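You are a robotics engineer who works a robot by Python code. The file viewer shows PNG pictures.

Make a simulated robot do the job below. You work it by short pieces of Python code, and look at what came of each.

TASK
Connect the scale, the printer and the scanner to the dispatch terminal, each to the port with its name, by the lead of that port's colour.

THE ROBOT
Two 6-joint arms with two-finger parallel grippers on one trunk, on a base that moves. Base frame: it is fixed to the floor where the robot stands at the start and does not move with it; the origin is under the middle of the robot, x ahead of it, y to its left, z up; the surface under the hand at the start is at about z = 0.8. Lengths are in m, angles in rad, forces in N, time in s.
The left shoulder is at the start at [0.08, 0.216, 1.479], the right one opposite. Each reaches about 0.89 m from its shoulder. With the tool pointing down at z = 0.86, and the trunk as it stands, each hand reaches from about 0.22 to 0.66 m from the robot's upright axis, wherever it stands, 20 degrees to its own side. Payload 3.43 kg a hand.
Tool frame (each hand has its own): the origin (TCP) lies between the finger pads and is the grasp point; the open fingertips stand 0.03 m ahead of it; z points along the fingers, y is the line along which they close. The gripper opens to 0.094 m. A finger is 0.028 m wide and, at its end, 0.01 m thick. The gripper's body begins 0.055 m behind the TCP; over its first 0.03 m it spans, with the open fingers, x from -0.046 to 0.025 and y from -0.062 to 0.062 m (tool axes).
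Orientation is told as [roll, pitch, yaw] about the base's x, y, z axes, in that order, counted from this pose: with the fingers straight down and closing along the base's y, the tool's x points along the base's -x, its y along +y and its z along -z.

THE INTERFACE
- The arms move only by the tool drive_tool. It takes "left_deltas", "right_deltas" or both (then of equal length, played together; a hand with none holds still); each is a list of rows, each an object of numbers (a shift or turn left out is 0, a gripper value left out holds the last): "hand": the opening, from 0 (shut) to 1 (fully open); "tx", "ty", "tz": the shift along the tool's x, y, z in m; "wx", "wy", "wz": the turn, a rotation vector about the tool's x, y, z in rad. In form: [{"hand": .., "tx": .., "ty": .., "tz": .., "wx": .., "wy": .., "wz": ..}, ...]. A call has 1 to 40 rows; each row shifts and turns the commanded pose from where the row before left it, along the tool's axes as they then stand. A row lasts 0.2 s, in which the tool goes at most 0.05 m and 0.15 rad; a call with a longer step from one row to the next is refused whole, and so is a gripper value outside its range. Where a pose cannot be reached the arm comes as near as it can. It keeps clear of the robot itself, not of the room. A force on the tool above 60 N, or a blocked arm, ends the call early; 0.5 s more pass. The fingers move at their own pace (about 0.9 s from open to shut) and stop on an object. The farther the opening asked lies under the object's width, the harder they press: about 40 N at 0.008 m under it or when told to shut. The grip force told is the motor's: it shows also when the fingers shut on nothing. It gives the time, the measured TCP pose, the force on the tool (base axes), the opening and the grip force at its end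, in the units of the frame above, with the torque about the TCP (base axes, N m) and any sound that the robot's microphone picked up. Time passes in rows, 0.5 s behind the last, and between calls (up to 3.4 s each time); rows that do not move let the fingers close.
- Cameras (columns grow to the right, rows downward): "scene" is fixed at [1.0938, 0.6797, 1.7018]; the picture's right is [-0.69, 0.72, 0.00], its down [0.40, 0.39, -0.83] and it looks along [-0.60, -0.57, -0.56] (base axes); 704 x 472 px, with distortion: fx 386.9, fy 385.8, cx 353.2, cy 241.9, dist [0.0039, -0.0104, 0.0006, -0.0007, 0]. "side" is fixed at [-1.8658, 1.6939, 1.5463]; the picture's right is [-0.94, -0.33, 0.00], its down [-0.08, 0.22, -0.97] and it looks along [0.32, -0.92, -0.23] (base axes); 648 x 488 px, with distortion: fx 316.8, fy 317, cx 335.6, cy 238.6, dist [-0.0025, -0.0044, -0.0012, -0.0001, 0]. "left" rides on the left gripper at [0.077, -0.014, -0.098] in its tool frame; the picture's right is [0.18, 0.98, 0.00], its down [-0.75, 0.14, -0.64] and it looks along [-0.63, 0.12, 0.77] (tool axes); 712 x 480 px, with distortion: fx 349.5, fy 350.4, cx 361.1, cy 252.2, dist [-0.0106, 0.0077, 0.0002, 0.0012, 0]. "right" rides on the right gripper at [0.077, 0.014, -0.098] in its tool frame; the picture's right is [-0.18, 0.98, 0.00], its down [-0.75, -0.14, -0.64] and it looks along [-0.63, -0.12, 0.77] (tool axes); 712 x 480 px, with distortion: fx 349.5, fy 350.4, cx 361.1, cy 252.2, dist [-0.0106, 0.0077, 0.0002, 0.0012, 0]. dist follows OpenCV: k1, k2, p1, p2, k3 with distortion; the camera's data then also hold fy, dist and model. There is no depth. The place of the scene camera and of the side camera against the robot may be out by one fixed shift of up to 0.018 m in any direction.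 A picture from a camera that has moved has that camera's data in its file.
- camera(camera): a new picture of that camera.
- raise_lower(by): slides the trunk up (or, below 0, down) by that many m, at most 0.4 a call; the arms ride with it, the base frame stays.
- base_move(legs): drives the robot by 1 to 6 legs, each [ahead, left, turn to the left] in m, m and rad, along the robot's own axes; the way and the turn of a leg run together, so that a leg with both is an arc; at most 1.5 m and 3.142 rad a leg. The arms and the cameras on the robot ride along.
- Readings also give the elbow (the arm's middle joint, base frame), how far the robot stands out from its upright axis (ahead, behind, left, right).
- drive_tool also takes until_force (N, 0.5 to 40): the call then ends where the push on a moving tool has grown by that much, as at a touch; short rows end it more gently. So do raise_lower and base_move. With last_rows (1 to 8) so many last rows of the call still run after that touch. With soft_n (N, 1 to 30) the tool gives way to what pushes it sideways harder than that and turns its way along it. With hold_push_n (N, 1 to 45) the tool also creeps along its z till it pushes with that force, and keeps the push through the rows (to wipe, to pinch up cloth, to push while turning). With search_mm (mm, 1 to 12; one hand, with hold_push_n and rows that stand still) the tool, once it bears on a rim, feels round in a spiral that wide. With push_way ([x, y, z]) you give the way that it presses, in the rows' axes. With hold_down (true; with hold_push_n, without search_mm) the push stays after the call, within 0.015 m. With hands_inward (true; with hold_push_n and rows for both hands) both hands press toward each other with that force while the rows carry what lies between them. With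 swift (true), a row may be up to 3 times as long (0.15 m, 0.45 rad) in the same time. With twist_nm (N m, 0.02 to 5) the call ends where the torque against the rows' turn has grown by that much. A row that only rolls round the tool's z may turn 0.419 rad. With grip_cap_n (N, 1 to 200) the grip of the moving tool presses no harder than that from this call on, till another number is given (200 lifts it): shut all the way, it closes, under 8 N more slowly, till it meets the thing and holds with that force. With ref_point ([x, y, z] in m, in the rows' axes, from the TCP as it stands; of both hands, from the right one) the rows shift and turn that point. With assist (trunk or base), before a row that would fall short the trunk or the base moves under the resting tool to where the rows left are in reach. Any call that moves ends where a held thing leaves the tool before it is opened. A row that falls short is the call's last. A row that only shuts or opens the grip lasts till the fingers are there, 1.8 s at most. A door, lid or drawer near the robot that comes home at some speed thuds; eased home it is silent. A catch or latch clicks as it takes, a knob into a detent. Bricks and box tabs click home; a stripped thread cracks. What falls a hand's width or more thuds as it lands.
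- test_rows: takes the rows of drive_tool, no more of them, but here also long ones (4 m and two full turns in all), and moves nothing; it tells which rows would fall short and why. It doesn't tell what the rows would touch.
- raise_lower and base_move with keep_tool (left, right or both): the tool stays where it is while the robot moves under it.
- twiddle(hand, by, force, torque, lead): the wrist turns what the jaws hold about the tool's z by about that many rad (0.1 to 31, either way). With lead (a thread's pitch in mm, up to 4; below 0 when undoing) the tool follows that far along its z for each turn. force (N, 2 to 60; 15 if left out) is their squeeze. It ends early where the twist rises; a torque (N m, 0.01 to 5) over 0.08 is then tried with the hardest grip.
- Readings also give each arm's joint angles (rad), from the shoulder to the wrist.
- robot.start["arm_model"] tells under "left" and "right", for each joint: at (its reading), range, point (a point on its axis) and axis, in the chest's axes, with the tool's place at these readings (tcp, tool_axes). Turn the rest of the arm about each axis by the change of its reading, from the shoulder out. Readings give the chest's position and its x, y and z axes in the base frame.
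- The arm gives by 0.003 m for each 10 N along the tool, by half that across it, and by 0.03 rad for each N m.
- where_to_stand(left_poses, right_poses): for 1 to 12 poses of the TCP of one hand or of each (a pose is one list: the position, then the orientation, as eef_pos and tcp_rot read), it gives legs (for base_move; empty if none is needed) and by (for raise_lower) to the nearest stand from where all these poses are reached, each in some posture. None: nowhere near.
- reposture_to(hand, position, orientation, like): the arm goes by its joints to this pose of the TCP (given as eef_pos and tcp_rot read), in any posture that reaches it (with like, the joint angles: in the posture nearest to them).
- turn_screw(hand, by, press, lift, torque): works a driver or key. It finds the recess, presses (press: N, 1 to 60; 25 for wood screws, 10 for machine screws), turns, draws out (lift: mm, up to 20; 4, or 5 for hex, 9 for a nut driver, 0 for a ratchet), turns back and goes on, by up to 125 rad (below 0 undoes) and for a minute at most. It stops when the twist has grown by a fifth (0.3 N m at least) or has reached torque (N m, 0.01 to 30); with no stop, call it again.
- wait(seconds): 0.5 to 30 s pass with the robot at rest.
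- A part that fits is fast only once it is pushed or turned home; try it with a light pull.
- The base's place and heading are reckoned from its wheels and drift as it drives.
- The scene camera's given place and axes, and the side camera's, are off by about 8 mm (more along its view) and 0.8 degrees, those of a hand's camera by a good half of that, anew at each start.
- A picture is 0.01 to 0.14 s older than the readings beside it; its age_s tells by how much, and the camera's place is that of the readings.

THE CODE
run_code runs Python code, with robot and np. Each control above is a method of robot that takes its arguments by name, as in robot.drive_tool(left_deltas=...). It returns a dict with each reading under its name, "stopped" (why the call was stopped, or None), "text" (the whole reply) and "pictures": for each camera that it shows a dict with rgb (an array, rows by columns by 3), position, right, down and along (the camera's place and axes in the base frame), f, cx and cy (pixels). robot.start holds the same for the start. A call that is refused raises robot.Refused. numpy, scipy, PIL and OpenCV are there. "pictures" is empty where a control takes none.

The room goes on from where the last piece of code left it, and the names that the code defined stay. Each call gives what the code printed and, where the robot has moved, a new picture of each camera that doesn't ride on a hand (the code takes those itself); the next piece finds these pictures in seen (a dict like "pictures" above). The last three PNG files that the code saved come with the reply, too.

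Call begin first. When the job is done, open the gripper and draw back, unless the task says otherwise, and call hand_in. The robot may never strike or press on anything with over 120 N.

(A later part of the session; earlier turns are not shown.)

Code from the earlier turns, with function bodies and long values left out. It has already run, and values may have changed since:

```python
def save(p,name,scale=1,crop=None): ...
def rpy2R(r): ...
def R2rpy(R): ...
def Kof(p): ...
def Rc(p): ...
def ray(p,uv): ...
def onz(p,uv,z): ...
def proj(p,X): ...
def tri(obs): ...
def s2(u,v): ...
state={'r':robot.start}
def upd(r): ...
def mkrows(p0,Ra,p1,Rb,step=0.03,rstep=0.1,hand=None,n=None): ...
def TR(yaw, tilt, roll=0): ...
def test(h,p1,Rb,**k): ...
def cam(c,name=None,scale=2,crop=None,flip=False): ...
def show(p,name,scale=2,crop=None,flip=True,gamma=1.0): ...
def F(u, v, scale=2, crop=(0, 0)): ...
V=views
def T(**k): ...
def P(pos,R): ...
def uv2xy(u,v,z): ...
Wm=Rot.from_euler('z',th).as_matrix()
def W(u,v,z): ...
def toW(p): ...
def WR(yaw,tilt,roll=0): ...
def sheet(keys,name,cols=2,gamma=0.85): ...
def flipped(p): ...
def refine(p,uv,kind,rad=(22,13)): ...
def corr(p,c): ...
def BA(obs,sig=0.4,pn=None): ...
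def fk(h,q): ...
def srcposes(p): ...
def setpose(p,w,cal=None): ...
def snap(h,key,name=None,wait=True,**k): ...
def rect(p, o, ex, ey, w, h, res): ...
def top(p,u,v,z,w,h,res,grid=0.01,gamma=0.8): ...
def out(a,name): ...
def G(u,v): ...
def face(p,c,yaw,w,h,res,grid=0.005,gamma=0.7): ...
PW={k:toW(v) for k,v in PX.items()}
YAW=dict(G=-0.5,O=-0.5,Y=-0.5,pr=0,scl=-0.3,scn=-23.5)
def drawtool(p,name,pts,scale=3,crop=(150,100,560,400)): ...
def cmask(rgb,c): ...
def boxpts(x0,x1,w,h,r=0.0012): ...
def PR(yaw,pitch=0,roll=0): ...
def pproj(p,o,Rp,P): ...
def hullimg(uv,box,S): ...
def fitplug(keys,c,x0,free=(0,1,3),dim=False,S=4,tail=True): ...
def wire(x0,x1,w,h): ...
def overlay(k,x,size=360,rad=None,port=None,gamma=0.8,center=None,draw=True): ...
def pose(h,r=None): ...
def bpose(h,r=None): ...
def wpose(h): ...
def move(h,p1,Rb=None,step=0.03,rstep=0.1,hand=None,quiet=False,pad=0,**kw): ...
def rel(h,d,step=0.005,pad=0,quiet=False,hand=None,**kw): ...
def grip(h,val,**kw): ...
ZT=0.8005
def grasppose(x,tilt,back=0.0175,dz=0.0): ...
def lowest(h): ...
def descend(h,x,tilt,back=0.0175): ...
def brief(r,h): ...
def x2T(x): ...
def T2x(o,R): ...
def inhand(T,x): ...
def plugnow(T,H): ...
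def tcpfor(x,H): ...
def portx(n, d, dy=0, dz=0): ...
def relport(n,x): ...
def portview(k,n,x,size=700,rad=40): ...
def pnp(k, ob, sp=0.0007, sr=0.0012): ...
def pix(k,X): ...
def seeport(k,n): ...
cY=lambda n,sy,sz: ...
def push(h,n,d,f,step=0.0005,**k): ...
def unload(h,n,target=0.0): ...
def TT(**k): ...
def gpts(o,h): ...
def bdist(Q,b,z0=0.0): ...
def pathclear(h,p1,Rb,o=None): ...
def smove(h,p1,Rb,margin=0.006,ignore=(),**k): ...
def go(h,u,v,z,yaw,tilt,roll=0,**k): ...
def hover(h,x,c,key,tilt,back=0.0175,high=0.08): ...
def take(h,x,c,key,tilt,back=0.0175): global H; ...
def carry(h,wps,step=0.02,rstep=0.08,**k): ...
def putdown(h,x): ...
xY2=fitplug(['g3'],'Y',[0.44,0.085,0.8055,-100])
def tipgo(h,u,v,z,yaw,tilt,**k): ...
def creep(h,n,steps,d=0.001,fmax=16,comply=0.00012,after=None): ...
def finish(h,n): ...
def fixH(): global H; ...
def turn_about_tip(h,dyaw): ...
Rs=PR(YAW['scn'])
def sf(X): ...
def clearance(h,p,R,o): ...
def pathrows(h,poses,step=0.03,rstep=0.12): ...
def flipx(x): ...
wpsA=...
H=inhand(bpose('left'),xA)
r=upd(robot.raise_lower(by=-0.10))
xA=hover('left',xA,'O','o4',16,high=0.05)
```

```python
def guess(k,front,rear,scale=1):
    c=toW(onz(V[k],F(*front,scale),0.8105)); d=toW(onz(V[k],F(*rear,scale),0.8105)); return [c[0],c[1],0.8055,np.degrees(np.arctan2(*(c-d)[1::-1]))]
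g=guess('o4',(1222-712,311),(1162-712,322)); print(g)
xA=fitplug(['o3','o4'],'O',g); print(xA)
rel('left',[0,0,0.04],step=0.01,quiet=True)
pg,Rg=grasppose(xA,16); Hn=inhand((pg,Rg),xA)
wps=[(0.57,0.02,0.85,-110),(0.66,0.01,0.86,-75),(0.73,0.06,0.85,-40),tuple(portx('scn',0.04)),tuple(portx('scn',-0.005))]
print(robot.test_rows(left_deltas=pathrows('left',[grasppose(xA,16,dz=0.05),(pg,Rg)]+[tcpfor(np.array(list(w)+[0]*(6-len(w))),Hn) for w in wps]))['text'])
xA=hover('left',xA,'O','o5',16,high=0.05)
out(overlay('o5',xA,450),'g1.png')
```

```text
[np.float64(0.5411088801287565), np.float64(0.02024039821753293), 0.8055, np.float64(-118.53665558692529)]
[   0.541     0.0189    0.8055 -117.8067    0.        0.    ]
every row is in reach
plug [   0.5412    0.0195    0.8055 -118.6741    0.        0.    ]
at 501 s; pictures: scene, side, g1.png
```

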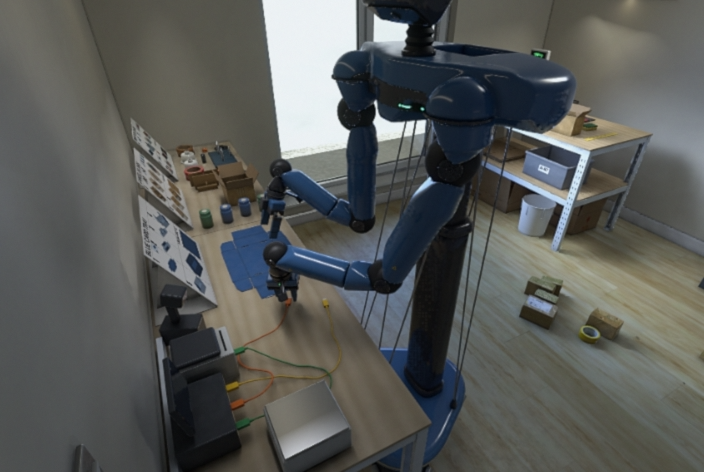

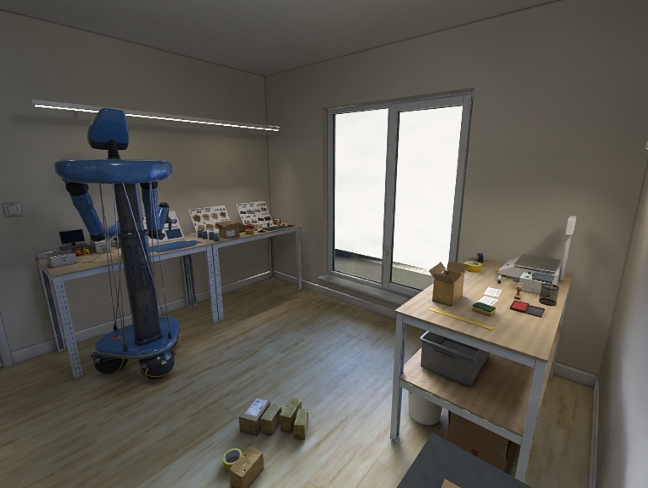

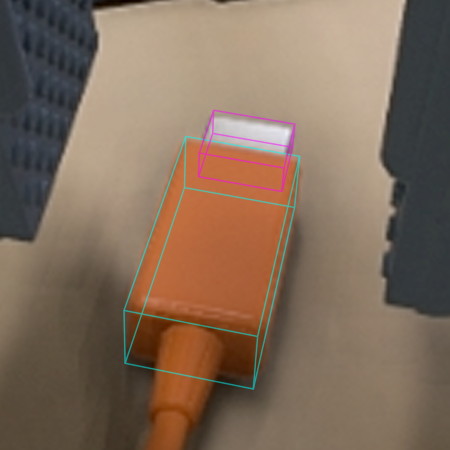

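```python
x1=take('left',xA,'O','o6',16); fixH()
rel('left',[0,0,0.025],step=0.008,quiet=True)
carry('left',[(0.57,0.01,0.85,-100),(0.63,0.0,0.86,-65),(0.70,0.04,0.85,-25),(0.75,0.08,0.845,-20),tuple(portx('scn',0.04))])
r=smove('left',*tcpfor(portx('scn',0.014,dz=0.0007),H),step=0.005,until_force=3)
p=snap('left','o7','o7.png',scale=1.5); x4=plugnow(p['T'],H); print(relport('scn',x4))
def portview(k,n,x,size=700,rad=40,gamma=0.6):
    return np.hstack([overlay(k,x,size,rad,center=PW[n],draw=False,gamma=gamma),overlay(k,x,size,rad,port=n,center=PW[n],gamma=gamma)])
out(portview('o7','scn',x4),'g1.png')
```

```text
lowest before 0.8038096280694516
left W [0.5534 0.0411 0.8323] ytr [-118.7   16.    -0.3] F [-0.6  0.6  0.5] T [ 0.01 -0.02  0.02] open 0.0379 grip 0.0
    ["stopped in row 11 (left hand): the force on the tool changed by as much as was asked; the commanded pose now lies on the row's line, as far along as the tool got"]
lowest at touch 0.7995799378084528
left W [0.5535 0.041  0.8344] ytr [-118.6   16.1   -0.2] F [ 0.1  0.4 -0.6] T [ 0.02 -0.02  0.03] open 0.0159 grip 39.7
in hand [-0.0158  0.0018  0.0341] [   0.5429    0.0184    0.8055 -114.1603    0.        0.    ]
  at [  0.571   0.01    0.85  -99.918   0.037   0.064] F [-0.1 -0.7  0. ] 0.0158
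  at [  0.63    0.001   0.86  -65.126  -0.024   0.006] F [ 0.6  0.5 -0.5] 0.0158
  at [  0.7     0.038   0.851 -24.915   0.038   0.137] F [-0.7 -0.1 -0.2] 0.0158
  at [  0.749   0.081   0.845 -19.957   0.089  -0.115] F [ 0.8 -0.1 -0.6] 0.0158
  at [  0.787   0.07    0.84  -23.372  -0.047   0.03 ] F [-0.5 -0.1  1. ] 0.0158
left W [0.7886 0.067  0.8698] ytr [-23.2  16.   -0. ] F [-0.3  0.6  0.3] T [-0.02  0.   -0.03] open 0.0155 grip 39.7
(array([-4.04, -1.75,  1.64]), array([ 0.25, -0.01, -0.02]))
at 518 s; pictures: scene, side, o7.png, g1.png
```

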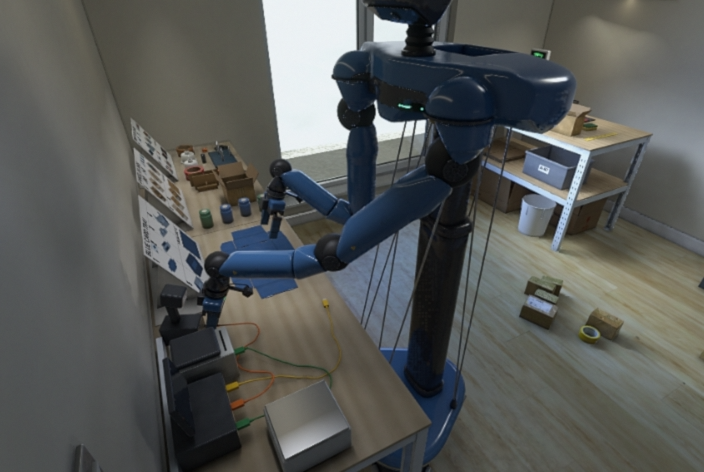

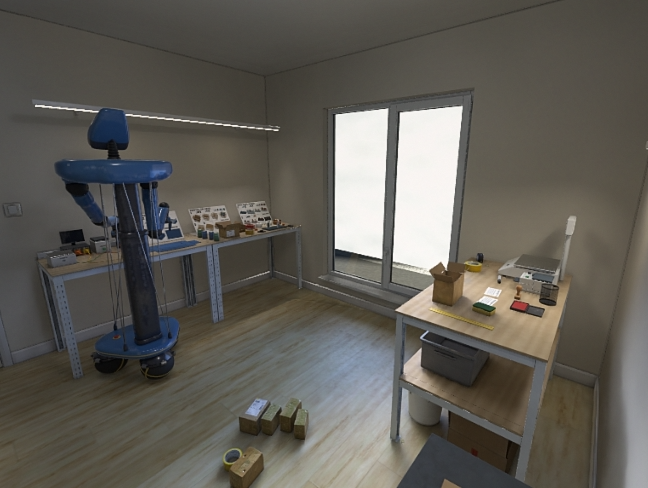

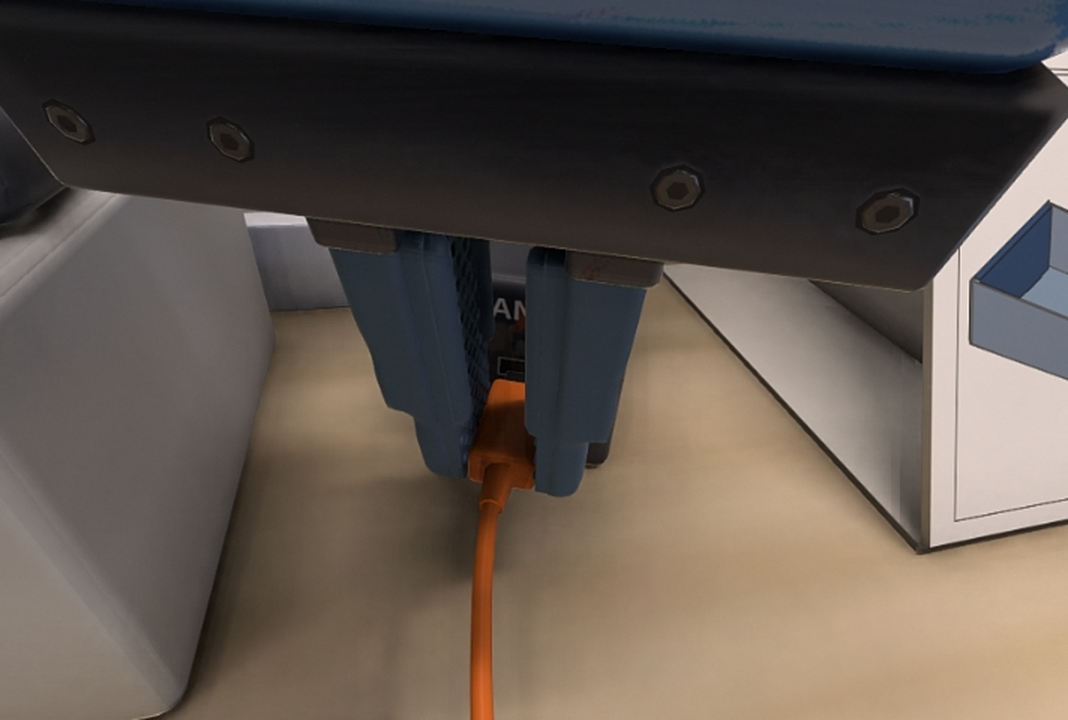

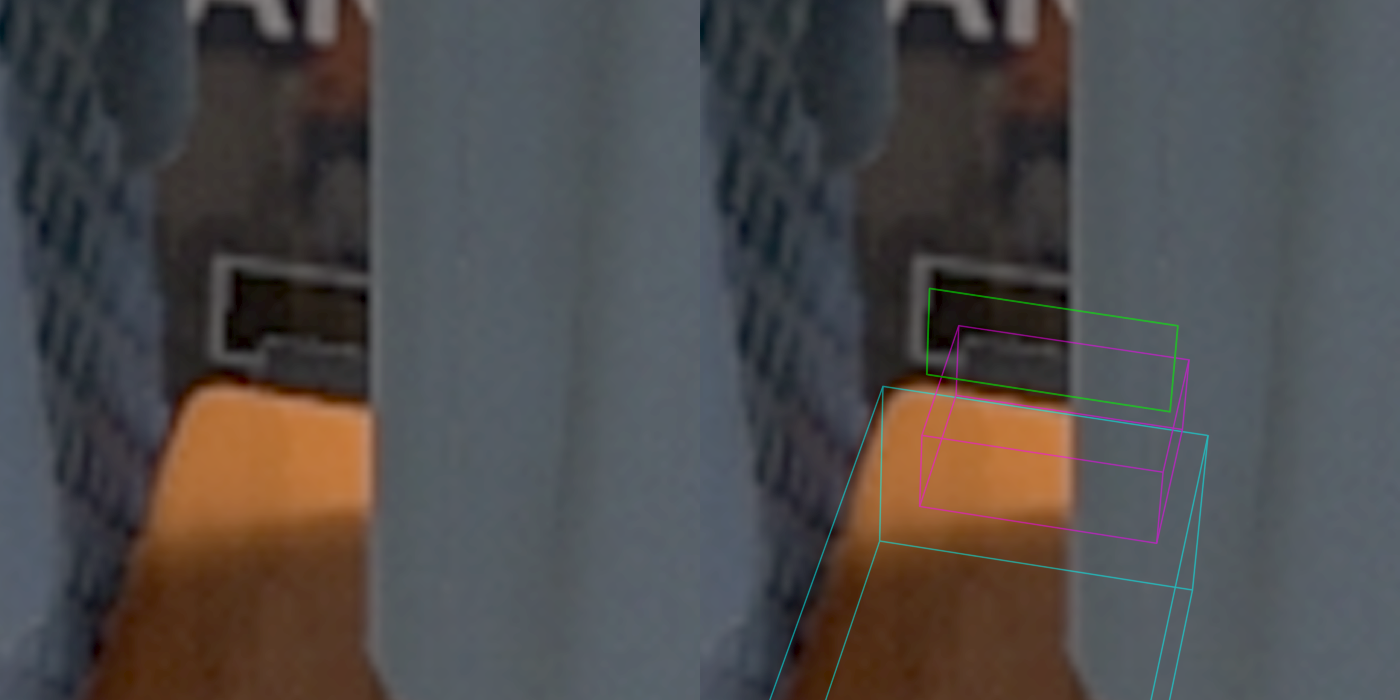

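```python
rel('left',Rs@np.array([0,0.0019,0]),pad=1)
r=push('left','scn',0.0045,2.5)
p=snap('left','o8'); out(portview('o8','scn',plugnow(p['T'],H)),'g1.png')
```

```text
left W [0.7899 0.0684 0.8696] ytr [-23.3  16.    0. ] F [-0.2 -0.1 -0.2] T [ 0.    0.   -0.04] open 0.0155 grip 40.2
left W [0.7933 0.0659 0.8688] ytr [-23.3  15.8   0. ] F [-0.8  0.6 -2. ] T [-0.    0.09 -0.01] open 0.0155 grip 40.3
   tip rel port (array([-0.16, -0.21,  0.67]), array([ 0.2 , -0.27,  0.  ]))
at 521 s; pictures: scene, side, g1.png
```

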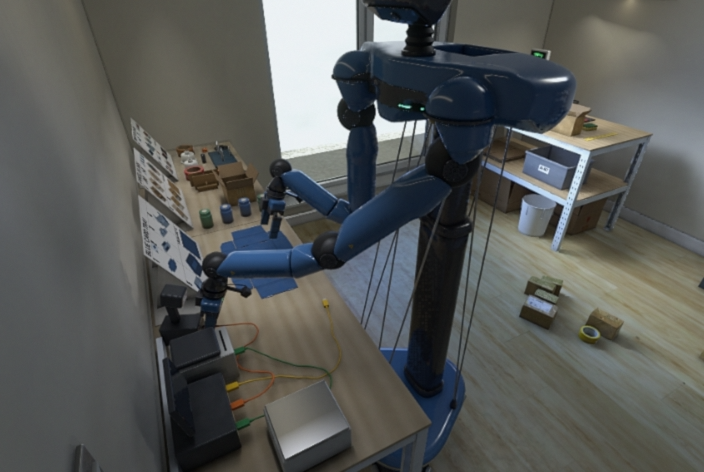

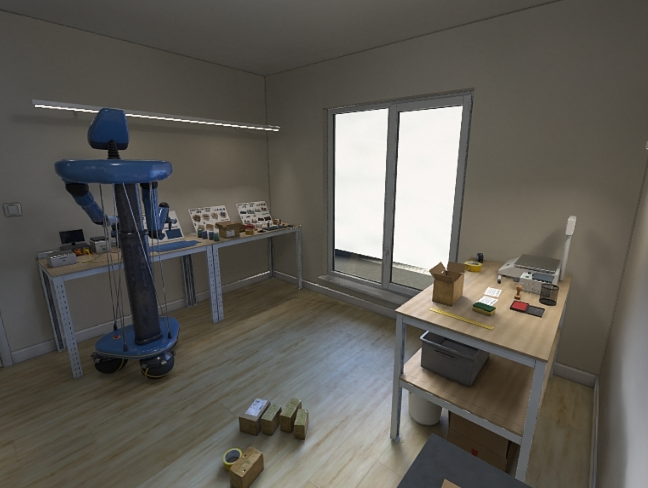

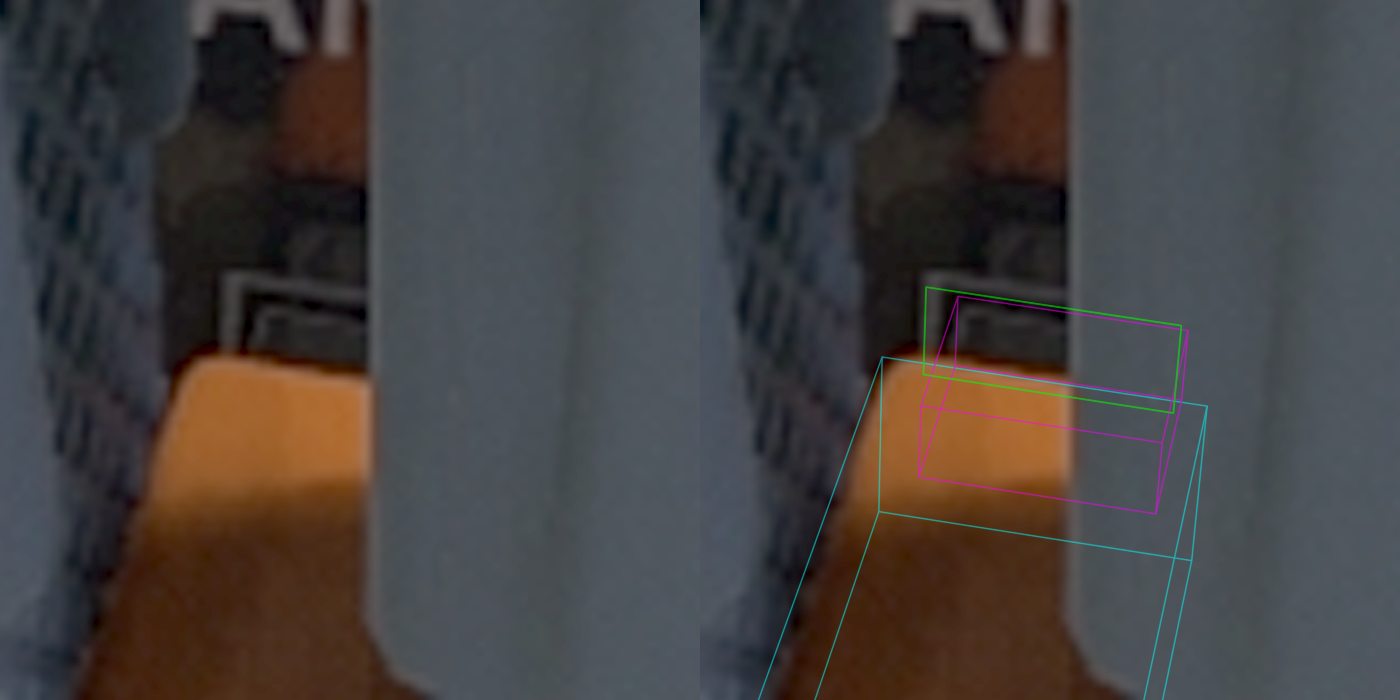

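```python
def creep(h,n,steps,d=0.001,fmax=16,cy=0.00012,cz=0.00012,after=None):
    a=PR(YAW[n]); f=np.zeros(3); snapped=None
    for i in range(steps):
        r=rel(h,a@np.array([d,np.clip(f[1]*cy,-.0004,.0004),np.clip(f[2]*cz,-.0004,.0004)]),pad=3,quiet=True)
        f=a.T@toW(r[h+'_force']); e=relport(n,plugnow(bpose(h),H))
        extra=[l for l in r['text'].split('\n') if not any(l.startswith(k) for k in ('t:','left_','right_','trunk travel','robot x','stands out','chest','left joints allow','right joints allow'))]
        print(i,e[0].round(1),e[1].round(1),'F',f.round(1),extra)
        if 'snap' in r['text']: snapped=i
        if np.linalg.norm(f)>fmax or r['stopped']: break
        if after is not None and snapped is not None and i>=snapped+after: break
    return snapped
s=creep('left','scn',10,fmax=15,cy=0,cz=0.00008,after=0)
p=snap('left','o9','o9.png',scale=1.3); out(portview('o9','scn',plugnow(p['T'],H)),'g1.png')
```

```text
0 [1.  0.4 1.5] [-0.2 -0.1 -0. ] F [-2.3  0.  -1.8] []
1 [1.  1.4 0.7] [-0.2 -0.2  0. ] F [-4.4  0.6 -1.4] []
2 [2.1 0.7 0.3] [-0.2 -0.3  0.2] F [-4.8  1.1 -1.1] []
3 [2.7 0.8 0.4] [-0.1 -0.3  0. ] F [-6.1  0.4 -1. ] []
4 [3.1 0.7 0.8] [-0.2 -0.4  0. ] F [-7.7  0.3 -0.7] []
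5 [3.6 1.  0.8] [-0.2 -0.5  0.1] F [-7.1  0.4 -0.5] []
6 [5.2 0.2 1.3] [-0.2 -0.4  0. ] F [-9.   0.2  1.4] []
7 [5.5 0.5 1.2] [-0.1 -0.5  0. ] F [-11.    1.2   2.5] []
8 [5.2 0.5 0.8] [-0.2 -0.7  0.1] F [-10.8   1.    0.5] []
9 [5.1 1.3 0.8] [-0.2 -0.7  0.1] F [-13.3   0.8   1.2] []
at 531 s; pictures: scene, side, o9.png, g1.png
```

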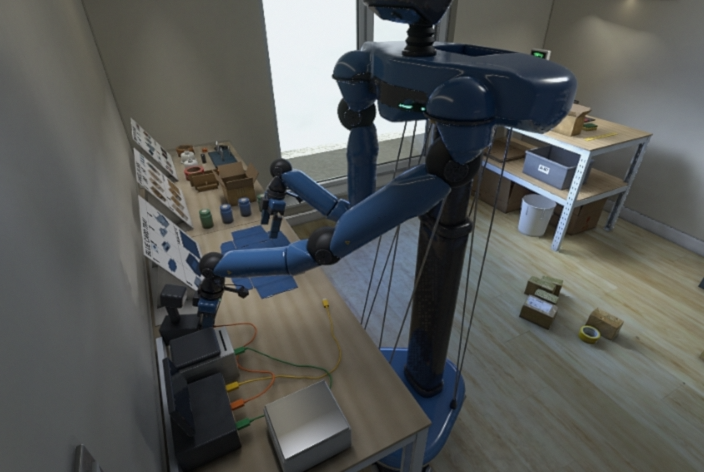

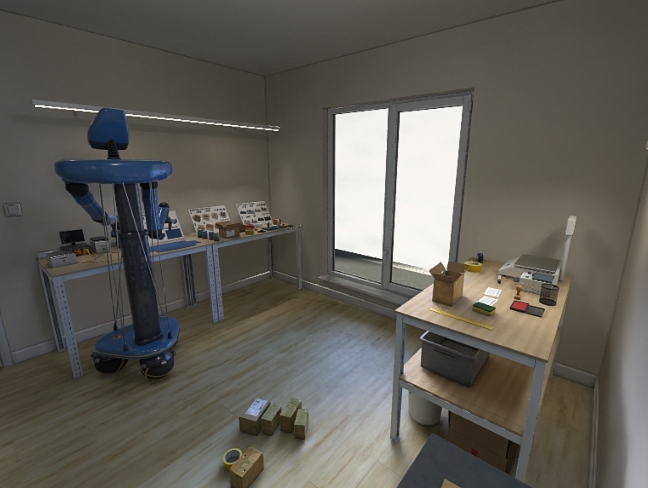

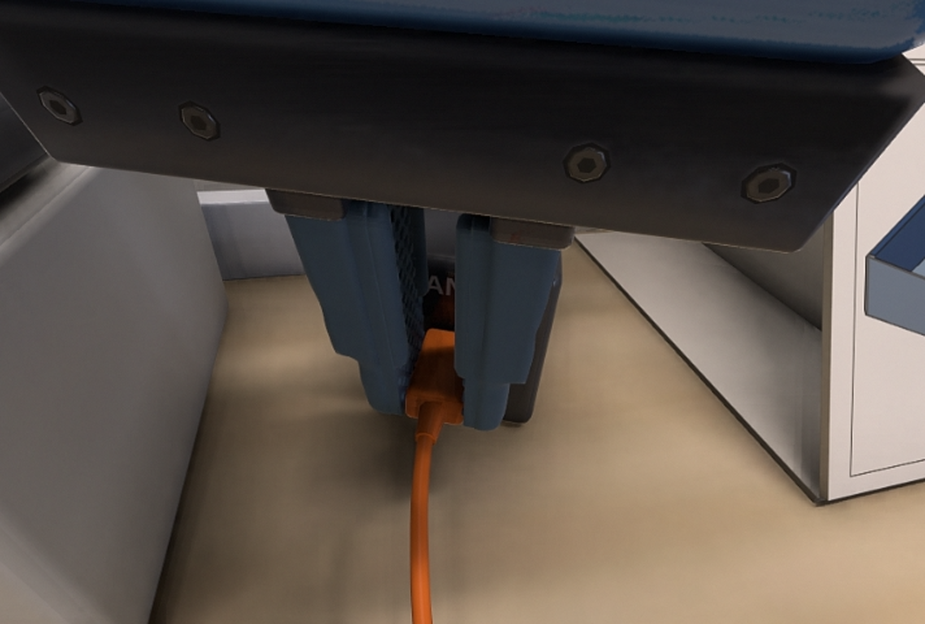

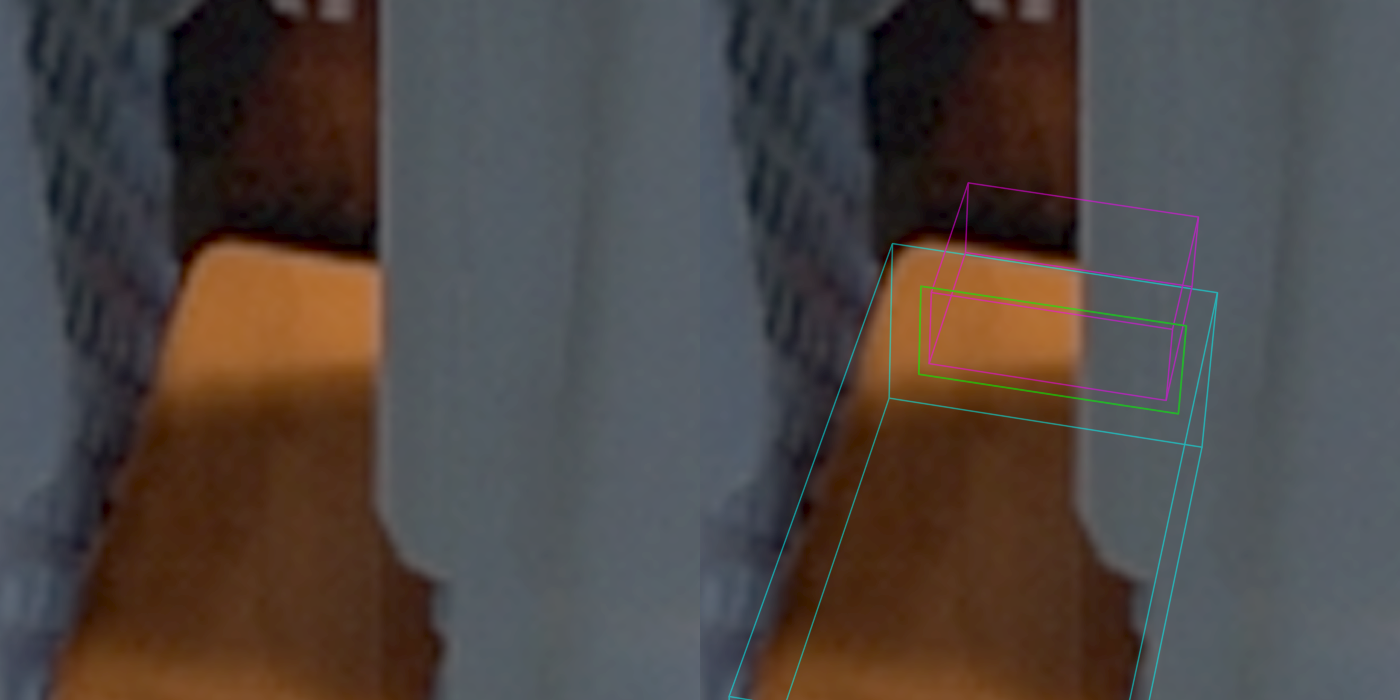

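```python
brief(state['r'],'left'); print(relport('scn',plugnow(bpose('left'),H)))
s=creep('left','scn',6,fmax=14,cy=0,cz=0.00008)
p=snap('left','o10'); brief(state['r'],'left'); out(portview('o10','scn',plugnow(p['T'],H)),'g1.png')
```

```text
left W [0.8013 0.0631 0.8702] ytr [-23.7  15.6   0.1] F [-7.4  3.9 -0.2] T [0.11 0.23 0.04] open 0.0155 grip 40.3
(array([8.21, 0.23, 1.98]), array([-0.18, -0.47,  0.08]))
0 [8.5 0.5 1.3] [-0.2 -0.5  0.1] F [-8.3  0.3 -0.2] ['heard: snap']
1 [8.9 0.7 1. ] [-0.2 -0.4  0.1] F [-10.7   0.9   1.1] []
2 [9.  0.6 1.2] [-0.2 -0.6  0.1] F [-12.    1.1   0.5] []
3 [8.7 0.6 0.9] [-0.2 -0.7  0.1] F [-13.5   0.4   1. ] []
4 [ 9.6 -0.   1.9] [-0.2 -0.7  0.1] F [-13.7   0.6   0.3] []
5 [10.6 -0.2  1.2] [-0.2 -0.8  0.1] F [-12.1   0.6   0.6] []
left W [0.8038 0.0614 0.87  ] ytr [-23.7  15.3   0.1] F [-12.3   5.5   1.3] T [0.09 0.31 0.01] open 0.0155 grip 39.5
at 537 s; pictures: scene, side, g1.png
```

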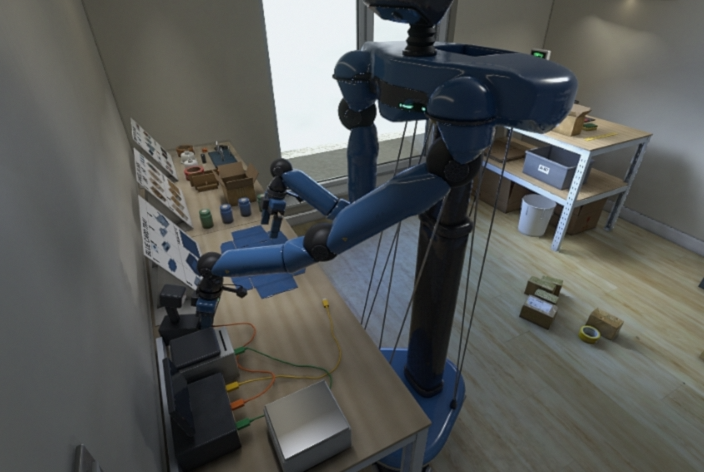

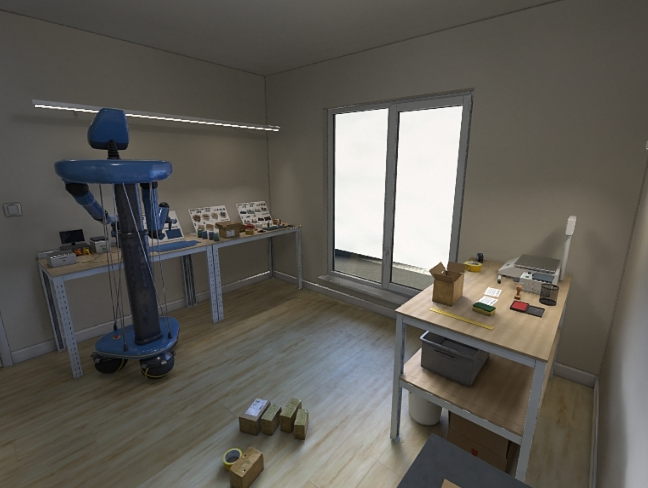

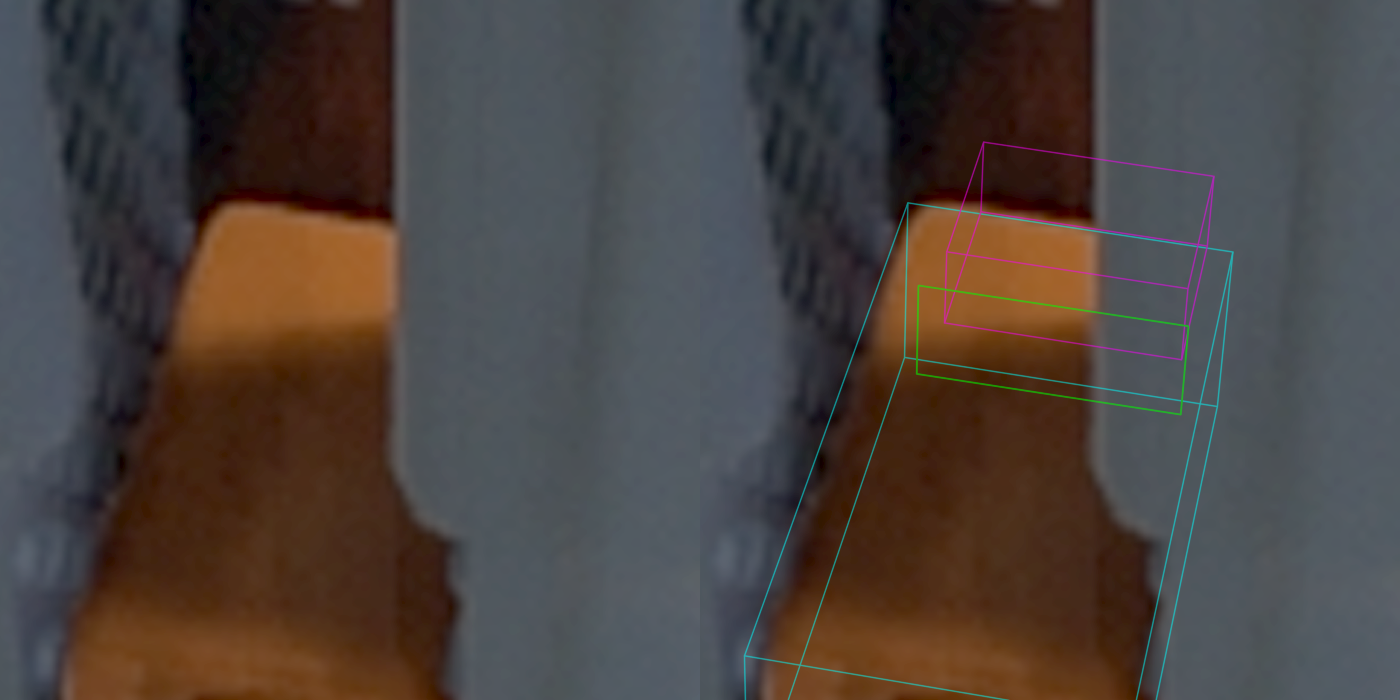

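```python
finish('left','scn')
rel('left',Rs@np.array([-0.03,0,0.02]),step=0.01,quiet=True)
go('left',0.73,0.07,0.93,5,18,hand=0.9)
snap('left','p0','p0.png',scale=1.3)
go('left',0.58,0.14,0.96,-20,16)
go('left',0.46,0.16,0.92,-90,12)
snap('left','p1','p1.png',scale=1.3)
```

```text
unload [-13.9   0.6   0. ] [11.09 -0.31  1.64]
  unload [-9.  -1.  -0.3] [10.72 -0.33  1.44]
  unload [-2.8 -0.2 -1.8] [10.37 -0.49  0.72]
  unload [ 1.1 -3.1 -2.3] [11.61 -0.33  0.44]
  unload [ 2.4 -1.   0.8] [11.12  0.22  1.44]
left W [0.8037 0.0623 0.87  ] ytr [-23.6  16.1   0. ] F [-0.2  0.9 -1.2] T [ 0.    0.02 -0.02] open 0.0307 grip 0.0
left W [0.7997 0.063  0.8978] ytr [-23.7  16.1  -0. ] F [1.3 0.7 0. ] T [ 0.   -0.01  0.  ] open 0.0307 grip 0.2
left W [0.7313 0.0709 0.9314] ytr [ 5.3 18.3  0.2] F [0.7 0.  0. ] T [-0.    0.01 -0.04] open 0.0847 grip 0.1
left W [0.5809 0.1406 0.9598] ytr [-20.1  16.   -0.1] F [-0.2 -0.2 -0.7] T [ 0.02 -0.05 -0.01] open 0.0847 grip 0.1
left W [0.4588 0.1575 0.9212] ytr [-90.   12.2  -0.3] F [-0.1 -0.5  0.3] T [ 0.02 -0.02  0.  ] open 0.0847 grip 0.2
at 555 s; pictures: scene, side, p0.png, p1.png
```

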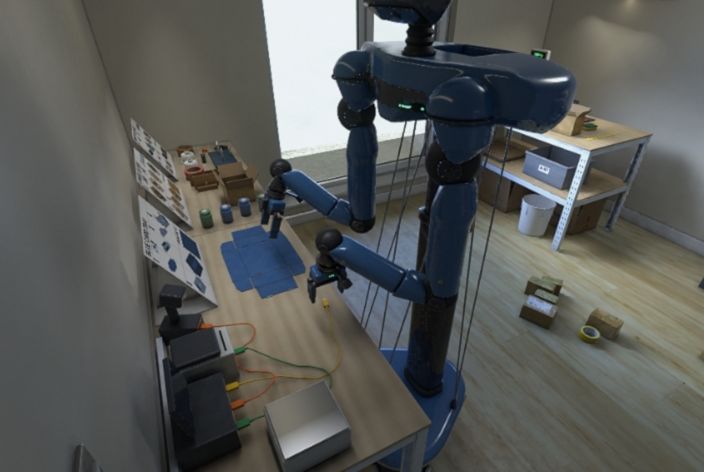

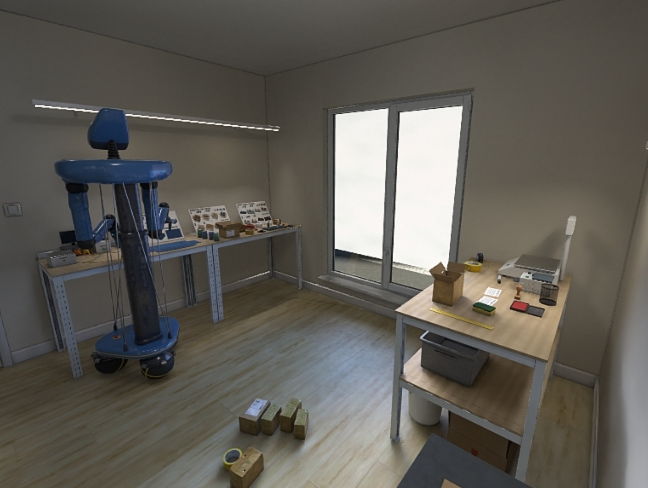

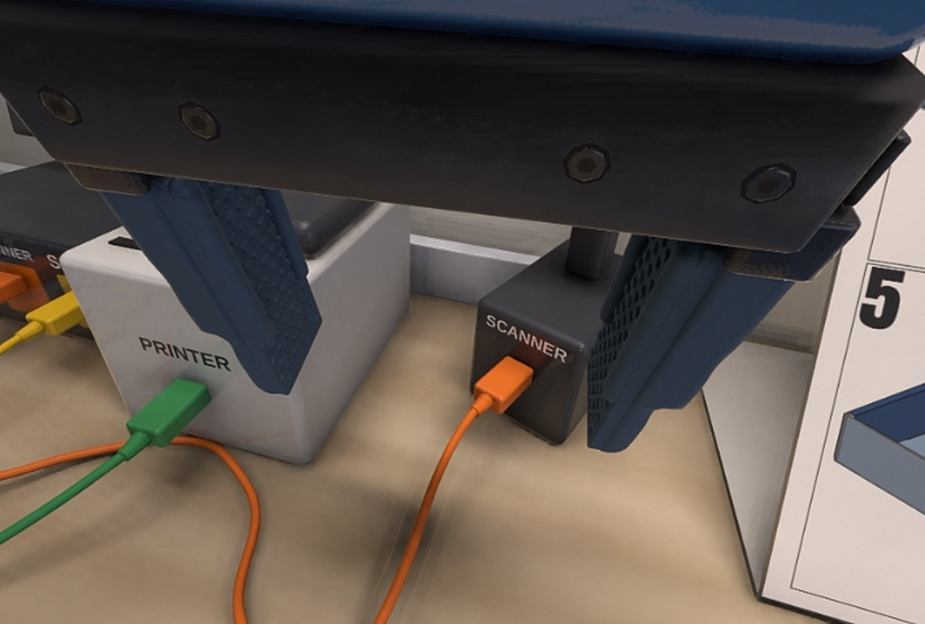

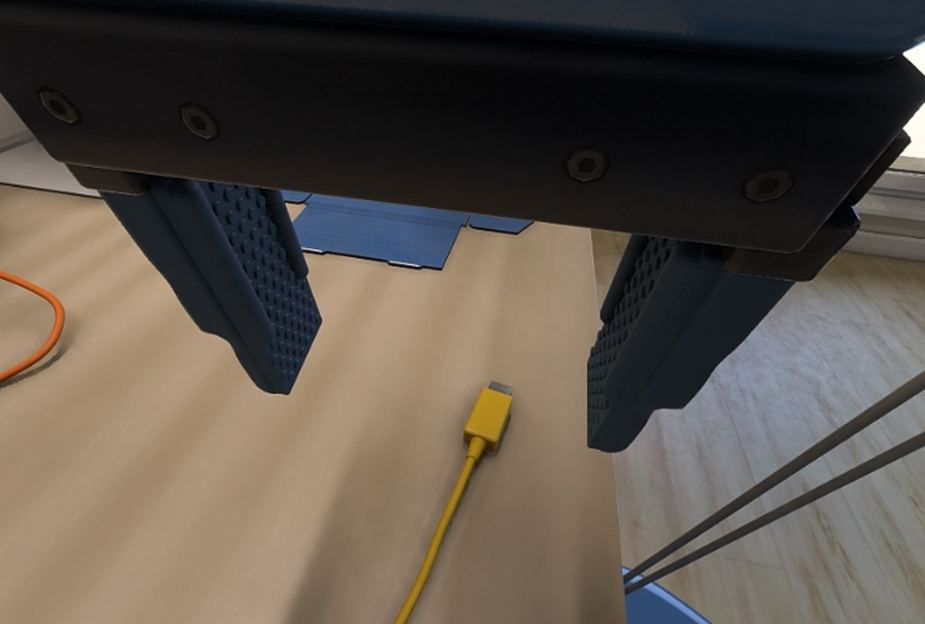

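```python
xY2=fitplug(['p1'],'Y',xY2); print(xY2)
r=upd(robot.raise_lower(by=0.10))
pg,Rg=grasppose(flipx(xY2),2); Hn=inhand((pg,Rg),xY2)
wpsY=[(0.43,0.095,0.85,250),(0.405,0.20,0.885,220),(0.40,0.32,0.90,180),(0.415,0.43,0.885,145),(0.45,0.50,0.855,115),(0.475,0.52,0.83,100)]
poses=[(W(0.47,0.14,0.98),WR(-5,8)),grasppose(flipx(xY2),2,dz=0.06),(pg,Rg)]+[tcpfor(np.array([*w,0,0]),Hn) for w in wpsY]
t=robot.test_rows(left_deltas=pathrows('left',poses))['text']; print(t)
assert 'every row' in t
go('left',0.47,0.14,0.98,-5,8,hand=0.4,rstep=0.13)
smove('left',*grasppose(flipx(xY2),2,dz=0.06),rstep=0.13,quiet=True)
smove('left',*grasppose(flipx(xY2),2,dz=0.018),step=0.015,until_force=6,quiet=True)
snap('left','p2','p2.png',scale=1.2); print(fitplug(['p2'],'Y',xY2)); out(overlay('p2',xY2,450),'g1.png')
```

```text
[   0.4397    0.0827    0.8055 -101.9264    0.        0.    ]
left hand would fall short: row 2, 3, 8 (row 2: the arm would meet the robot's body; short by 0.006 m and 0.087 rad; another posture of the arm reaches the last pose; with assist the robot looks for a place from which the rows are in reach)
Traceback (most recent call last):
  File "code72", line 8, in <module>
    assert 'every row' in t
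           ^^^^^^^^^^^^^^^^
AssertionError
at 557 s; pictures: scene, side
```

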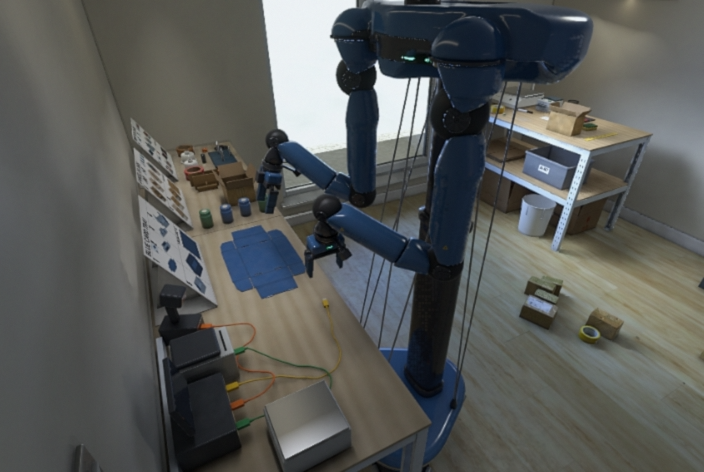

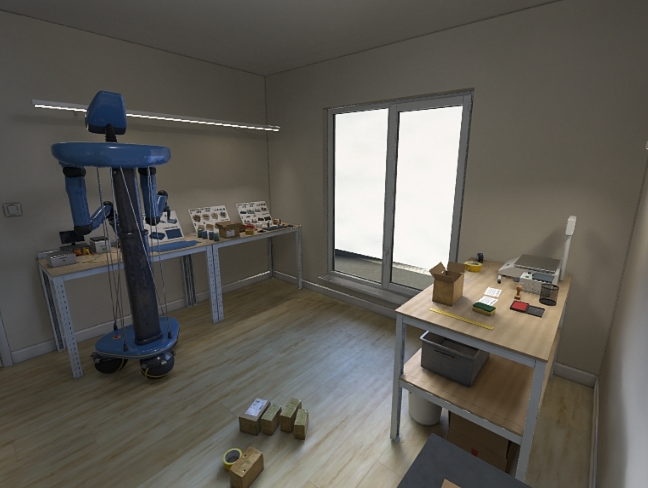

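```python
def trial(h,tilt,wps,pre):
    pg,Rg=grasppose(flipx(xY2),tilt); Hn=inhand((pg,Rg),xY2)
    poses=pre+[grasppose(flipx(xY2),tilt,dz=0.05),(pg,Rg)]+[tcpfor(np.array([*w,0,0]),Hn) for w in wps]
    print(h,tilt,robot.test_rows(**{h+'_deltas':pathrows(h,poses)})['text'])
wpsY=[(0.45,0.095,0.85,250),(0.435,0.20,0.885,220),(0.43,0.32,0.895,180),(0.44,0.43,0.875,145),(0.46,0.50,0.85,115),(0.48,0.52,0.83,100)]
for t in (-10,-5,2,10): trial('left',t,wpsY,[(W(0.50,0.14,0.96),WR(-5,8)),(W(0.50,0.14,0.93),WR(70,t))])
for t in (2,10): trial('right',t,wpsY,[(W(0.48,0.0,0.96),WR(50,8))])
```

```text
left -10 every row is in reach
left -5 every row is in reach
left 2 left hand would fall short: row 3, 4 (row 3: the arm would meet the robot's body; short by 0.016 m and 0.035 rad; another posture of the arm reaches the last pose; with assist the robot looks for a place from which the rows are in reach)
left 10 left hand would fall short: row 3, 4, 5, 6, 9, 10 (row 3: the arm would meet the robot's body; short by 0.046 m and 0.07 rad; another posture of the arm reaches the last pose; with assist the robot looks for a place from which the rows are in reach)
right 2 right hand would fall short: row 2, 4, 5, 6, 7, 8, 9 (row 2: the arm would meet the other arm; short by 0.009 m and 0.035 rad; no clear posture reaches the last pose from here; it does with the base 0.0 m ahead and 0.45 to the left; with assist the robot looks for a place from which the rows are in reach)
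right 10 right hand would fall short: row 5, 6, 7, 8, 9 (row 5: the arm would meet the other arm; short by 0.097 m and 0.454 rad; no clear posture reaches the last pose from here; it does with the base 0.0 m ahead and 0.6 to the left; with assist the robot looks for a place from which the rows are in reach)
at 557 s; pictures: scene, side
```

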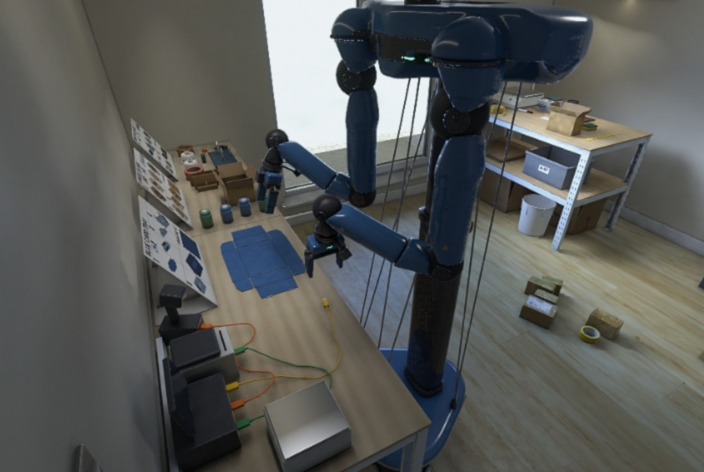

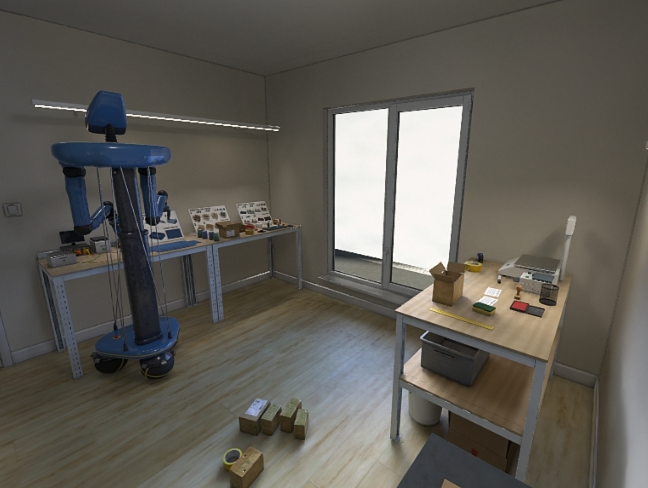

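```python
def grasppose(x,tilt,back=0.0175,dz=0.0):
    R=WR(x[3],tilt); c=np.array(x[:3])+PR(x[3])@np.array([-back,0,0]); c[2]=ZT+0.001+0.014*abs(np.sin(np.radians(tilt)))+dz
    return Wm@c-0.03*R[:,2],R
go('left',0.50,0.14,0.96,-5,8,hand=0.4,rstep=0.13)
go('left',0.50,0.14,0.93,70,-8,rstep=0.13)
smove('left',*grasppose(flipx(xY2),-8,dz=0.05),rstep=0.13,quiet=True)
smove('left',*grasppose(flipx(xY2),-8,dz=0.018),step=0.015,until_force=6)
snap('left','p2','p2.png',scale=1.2); print(fitplug(['p2'],'Y',xY2)); out(overlay('p2',xY2,450),'g1.png')
```

```text
left W [0.5004 0.1405 0.9613] ytr [-4.9  8.3 -0.1] F [-0.7 -0.5 -0.7] T [ 0.03  0.03 -0.01] open 0.038 grip 0.2
left W [0.5003 0.14   0.9305] ytr [70.4 -7.8  0. ] F [0.3 0.1 0.4] T [0.04 0.   0.01] open 0.038 grip 0.1
left W [0.4437 0.1022 0.8513] ytr [78.2 -8.2 -0. ] F [ 0.2 -0.2  0.3] T [ 0.01 -0.02 -0.02] open 0.038 grip 0.2
[   0.4403    0.0836    0.8055 -102.3147    0.        0.    ]
at 566 s; pictures: scene, side, p2.png, g1.png
```

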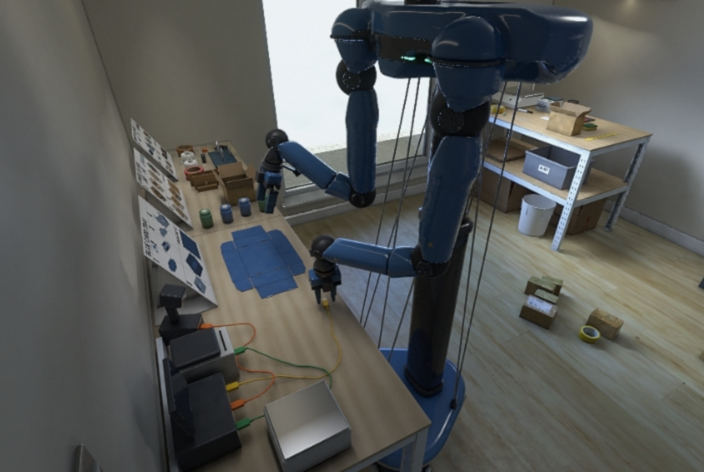

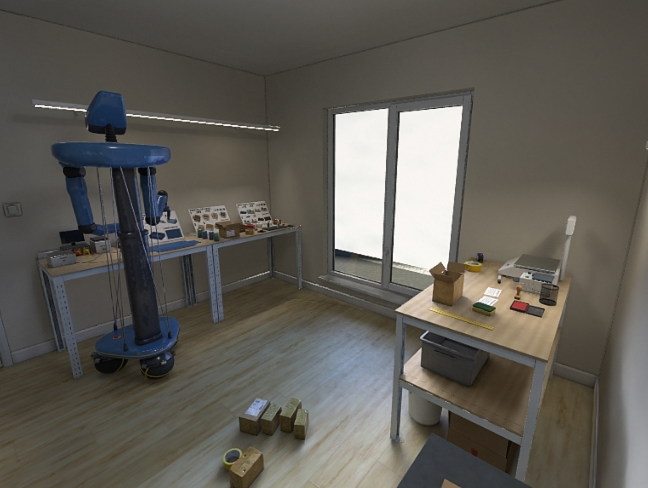

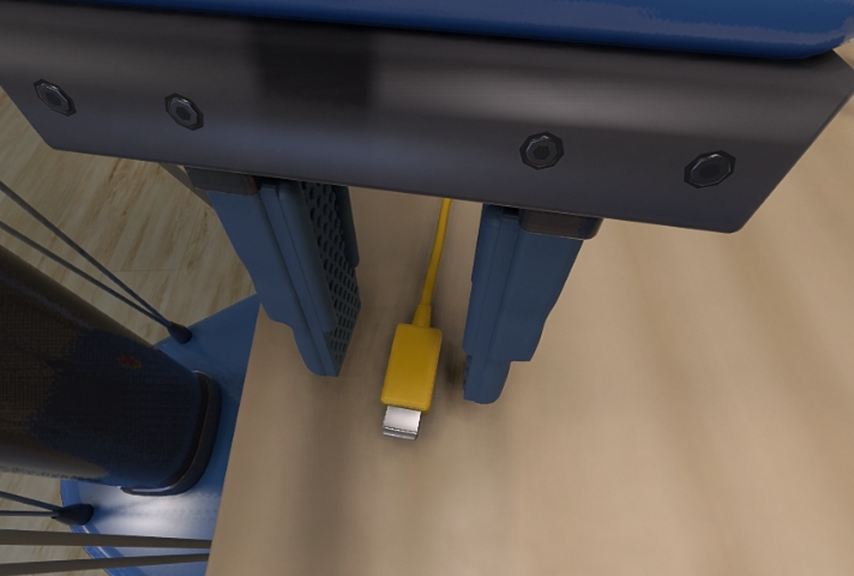

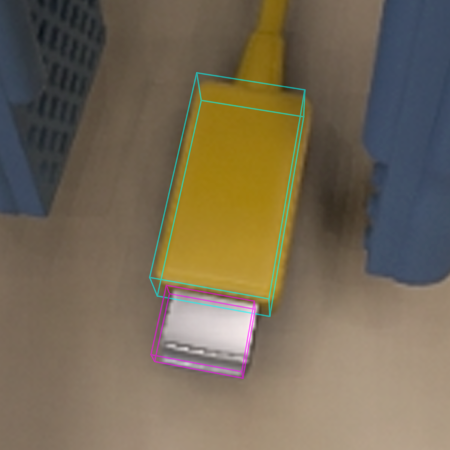

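```python
xY2=np.array([0.4402,0.083,0.8055,-102.1,0,0])
descend('left',flipx(xY2),-8); rel('left',[0,0,0.0013],quiet=True); r=grip('left',0.0)
assert 0.0135<r['left_opening']<0.018
H=inhand(bpose('left'),xY2)
rel('left',[0.003,0,0.02],step=0.008,quiet=True)
carry('left',wpsY)
snap('left','p3','p3.png',scale=1.2)
```

```text
lowest before 0.8051511550139533
left W [0.4432 0.1028 0.8318] ytr [77.7 -8.2 -0.1] F [0.5 0.3 0.5] T [-0.01  0.03 -0.03] open 0.038 grip 0.0
    ["stopped in row 14 (left hand): the force on the tool changed by as much as was asked; the commanded pose now lies on the row's line, as far along as the tool got"]
lowest at touch 0.8000703255171243
left W [0.4429 0.1021 0.8323] ytr [77.7 -8.2  0. ] F [-0.6  0.6 -0.7] T [-0.    0.01  0.  ] open 0.0157 grip 39.8
  at [   0.45     0.095    0.851 -109.915   -0.37     0.081] F [-0.7 -0.5 -0.6] 0.0157
  at [   0.436    0.201    0.885 -140.11    -0.017   -0.002] F [ 0.4  0.6 -0.3] 0.0159
  at [  0.427   0.32    0.894 179.985   0.046   0.41 ] F [-0.5 -1.1 -1.4] 0.0159
  at [  0.44    0.43    0.876 145.135   0.123  -0.177] F [-0.7  0.3 -0.1] 0.0157
  at [  0.459   0.5     0.85  114.881   0.292  -0.049] F [-0.3  0.1  0. ] 0.0157
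  at [  0.482   0.52    0.831 100.294  -0.313  -0.176] F [-0.6 -0.1 -0.3] 0.0157
at 584 s; pictures: scene, side, p3.png
```

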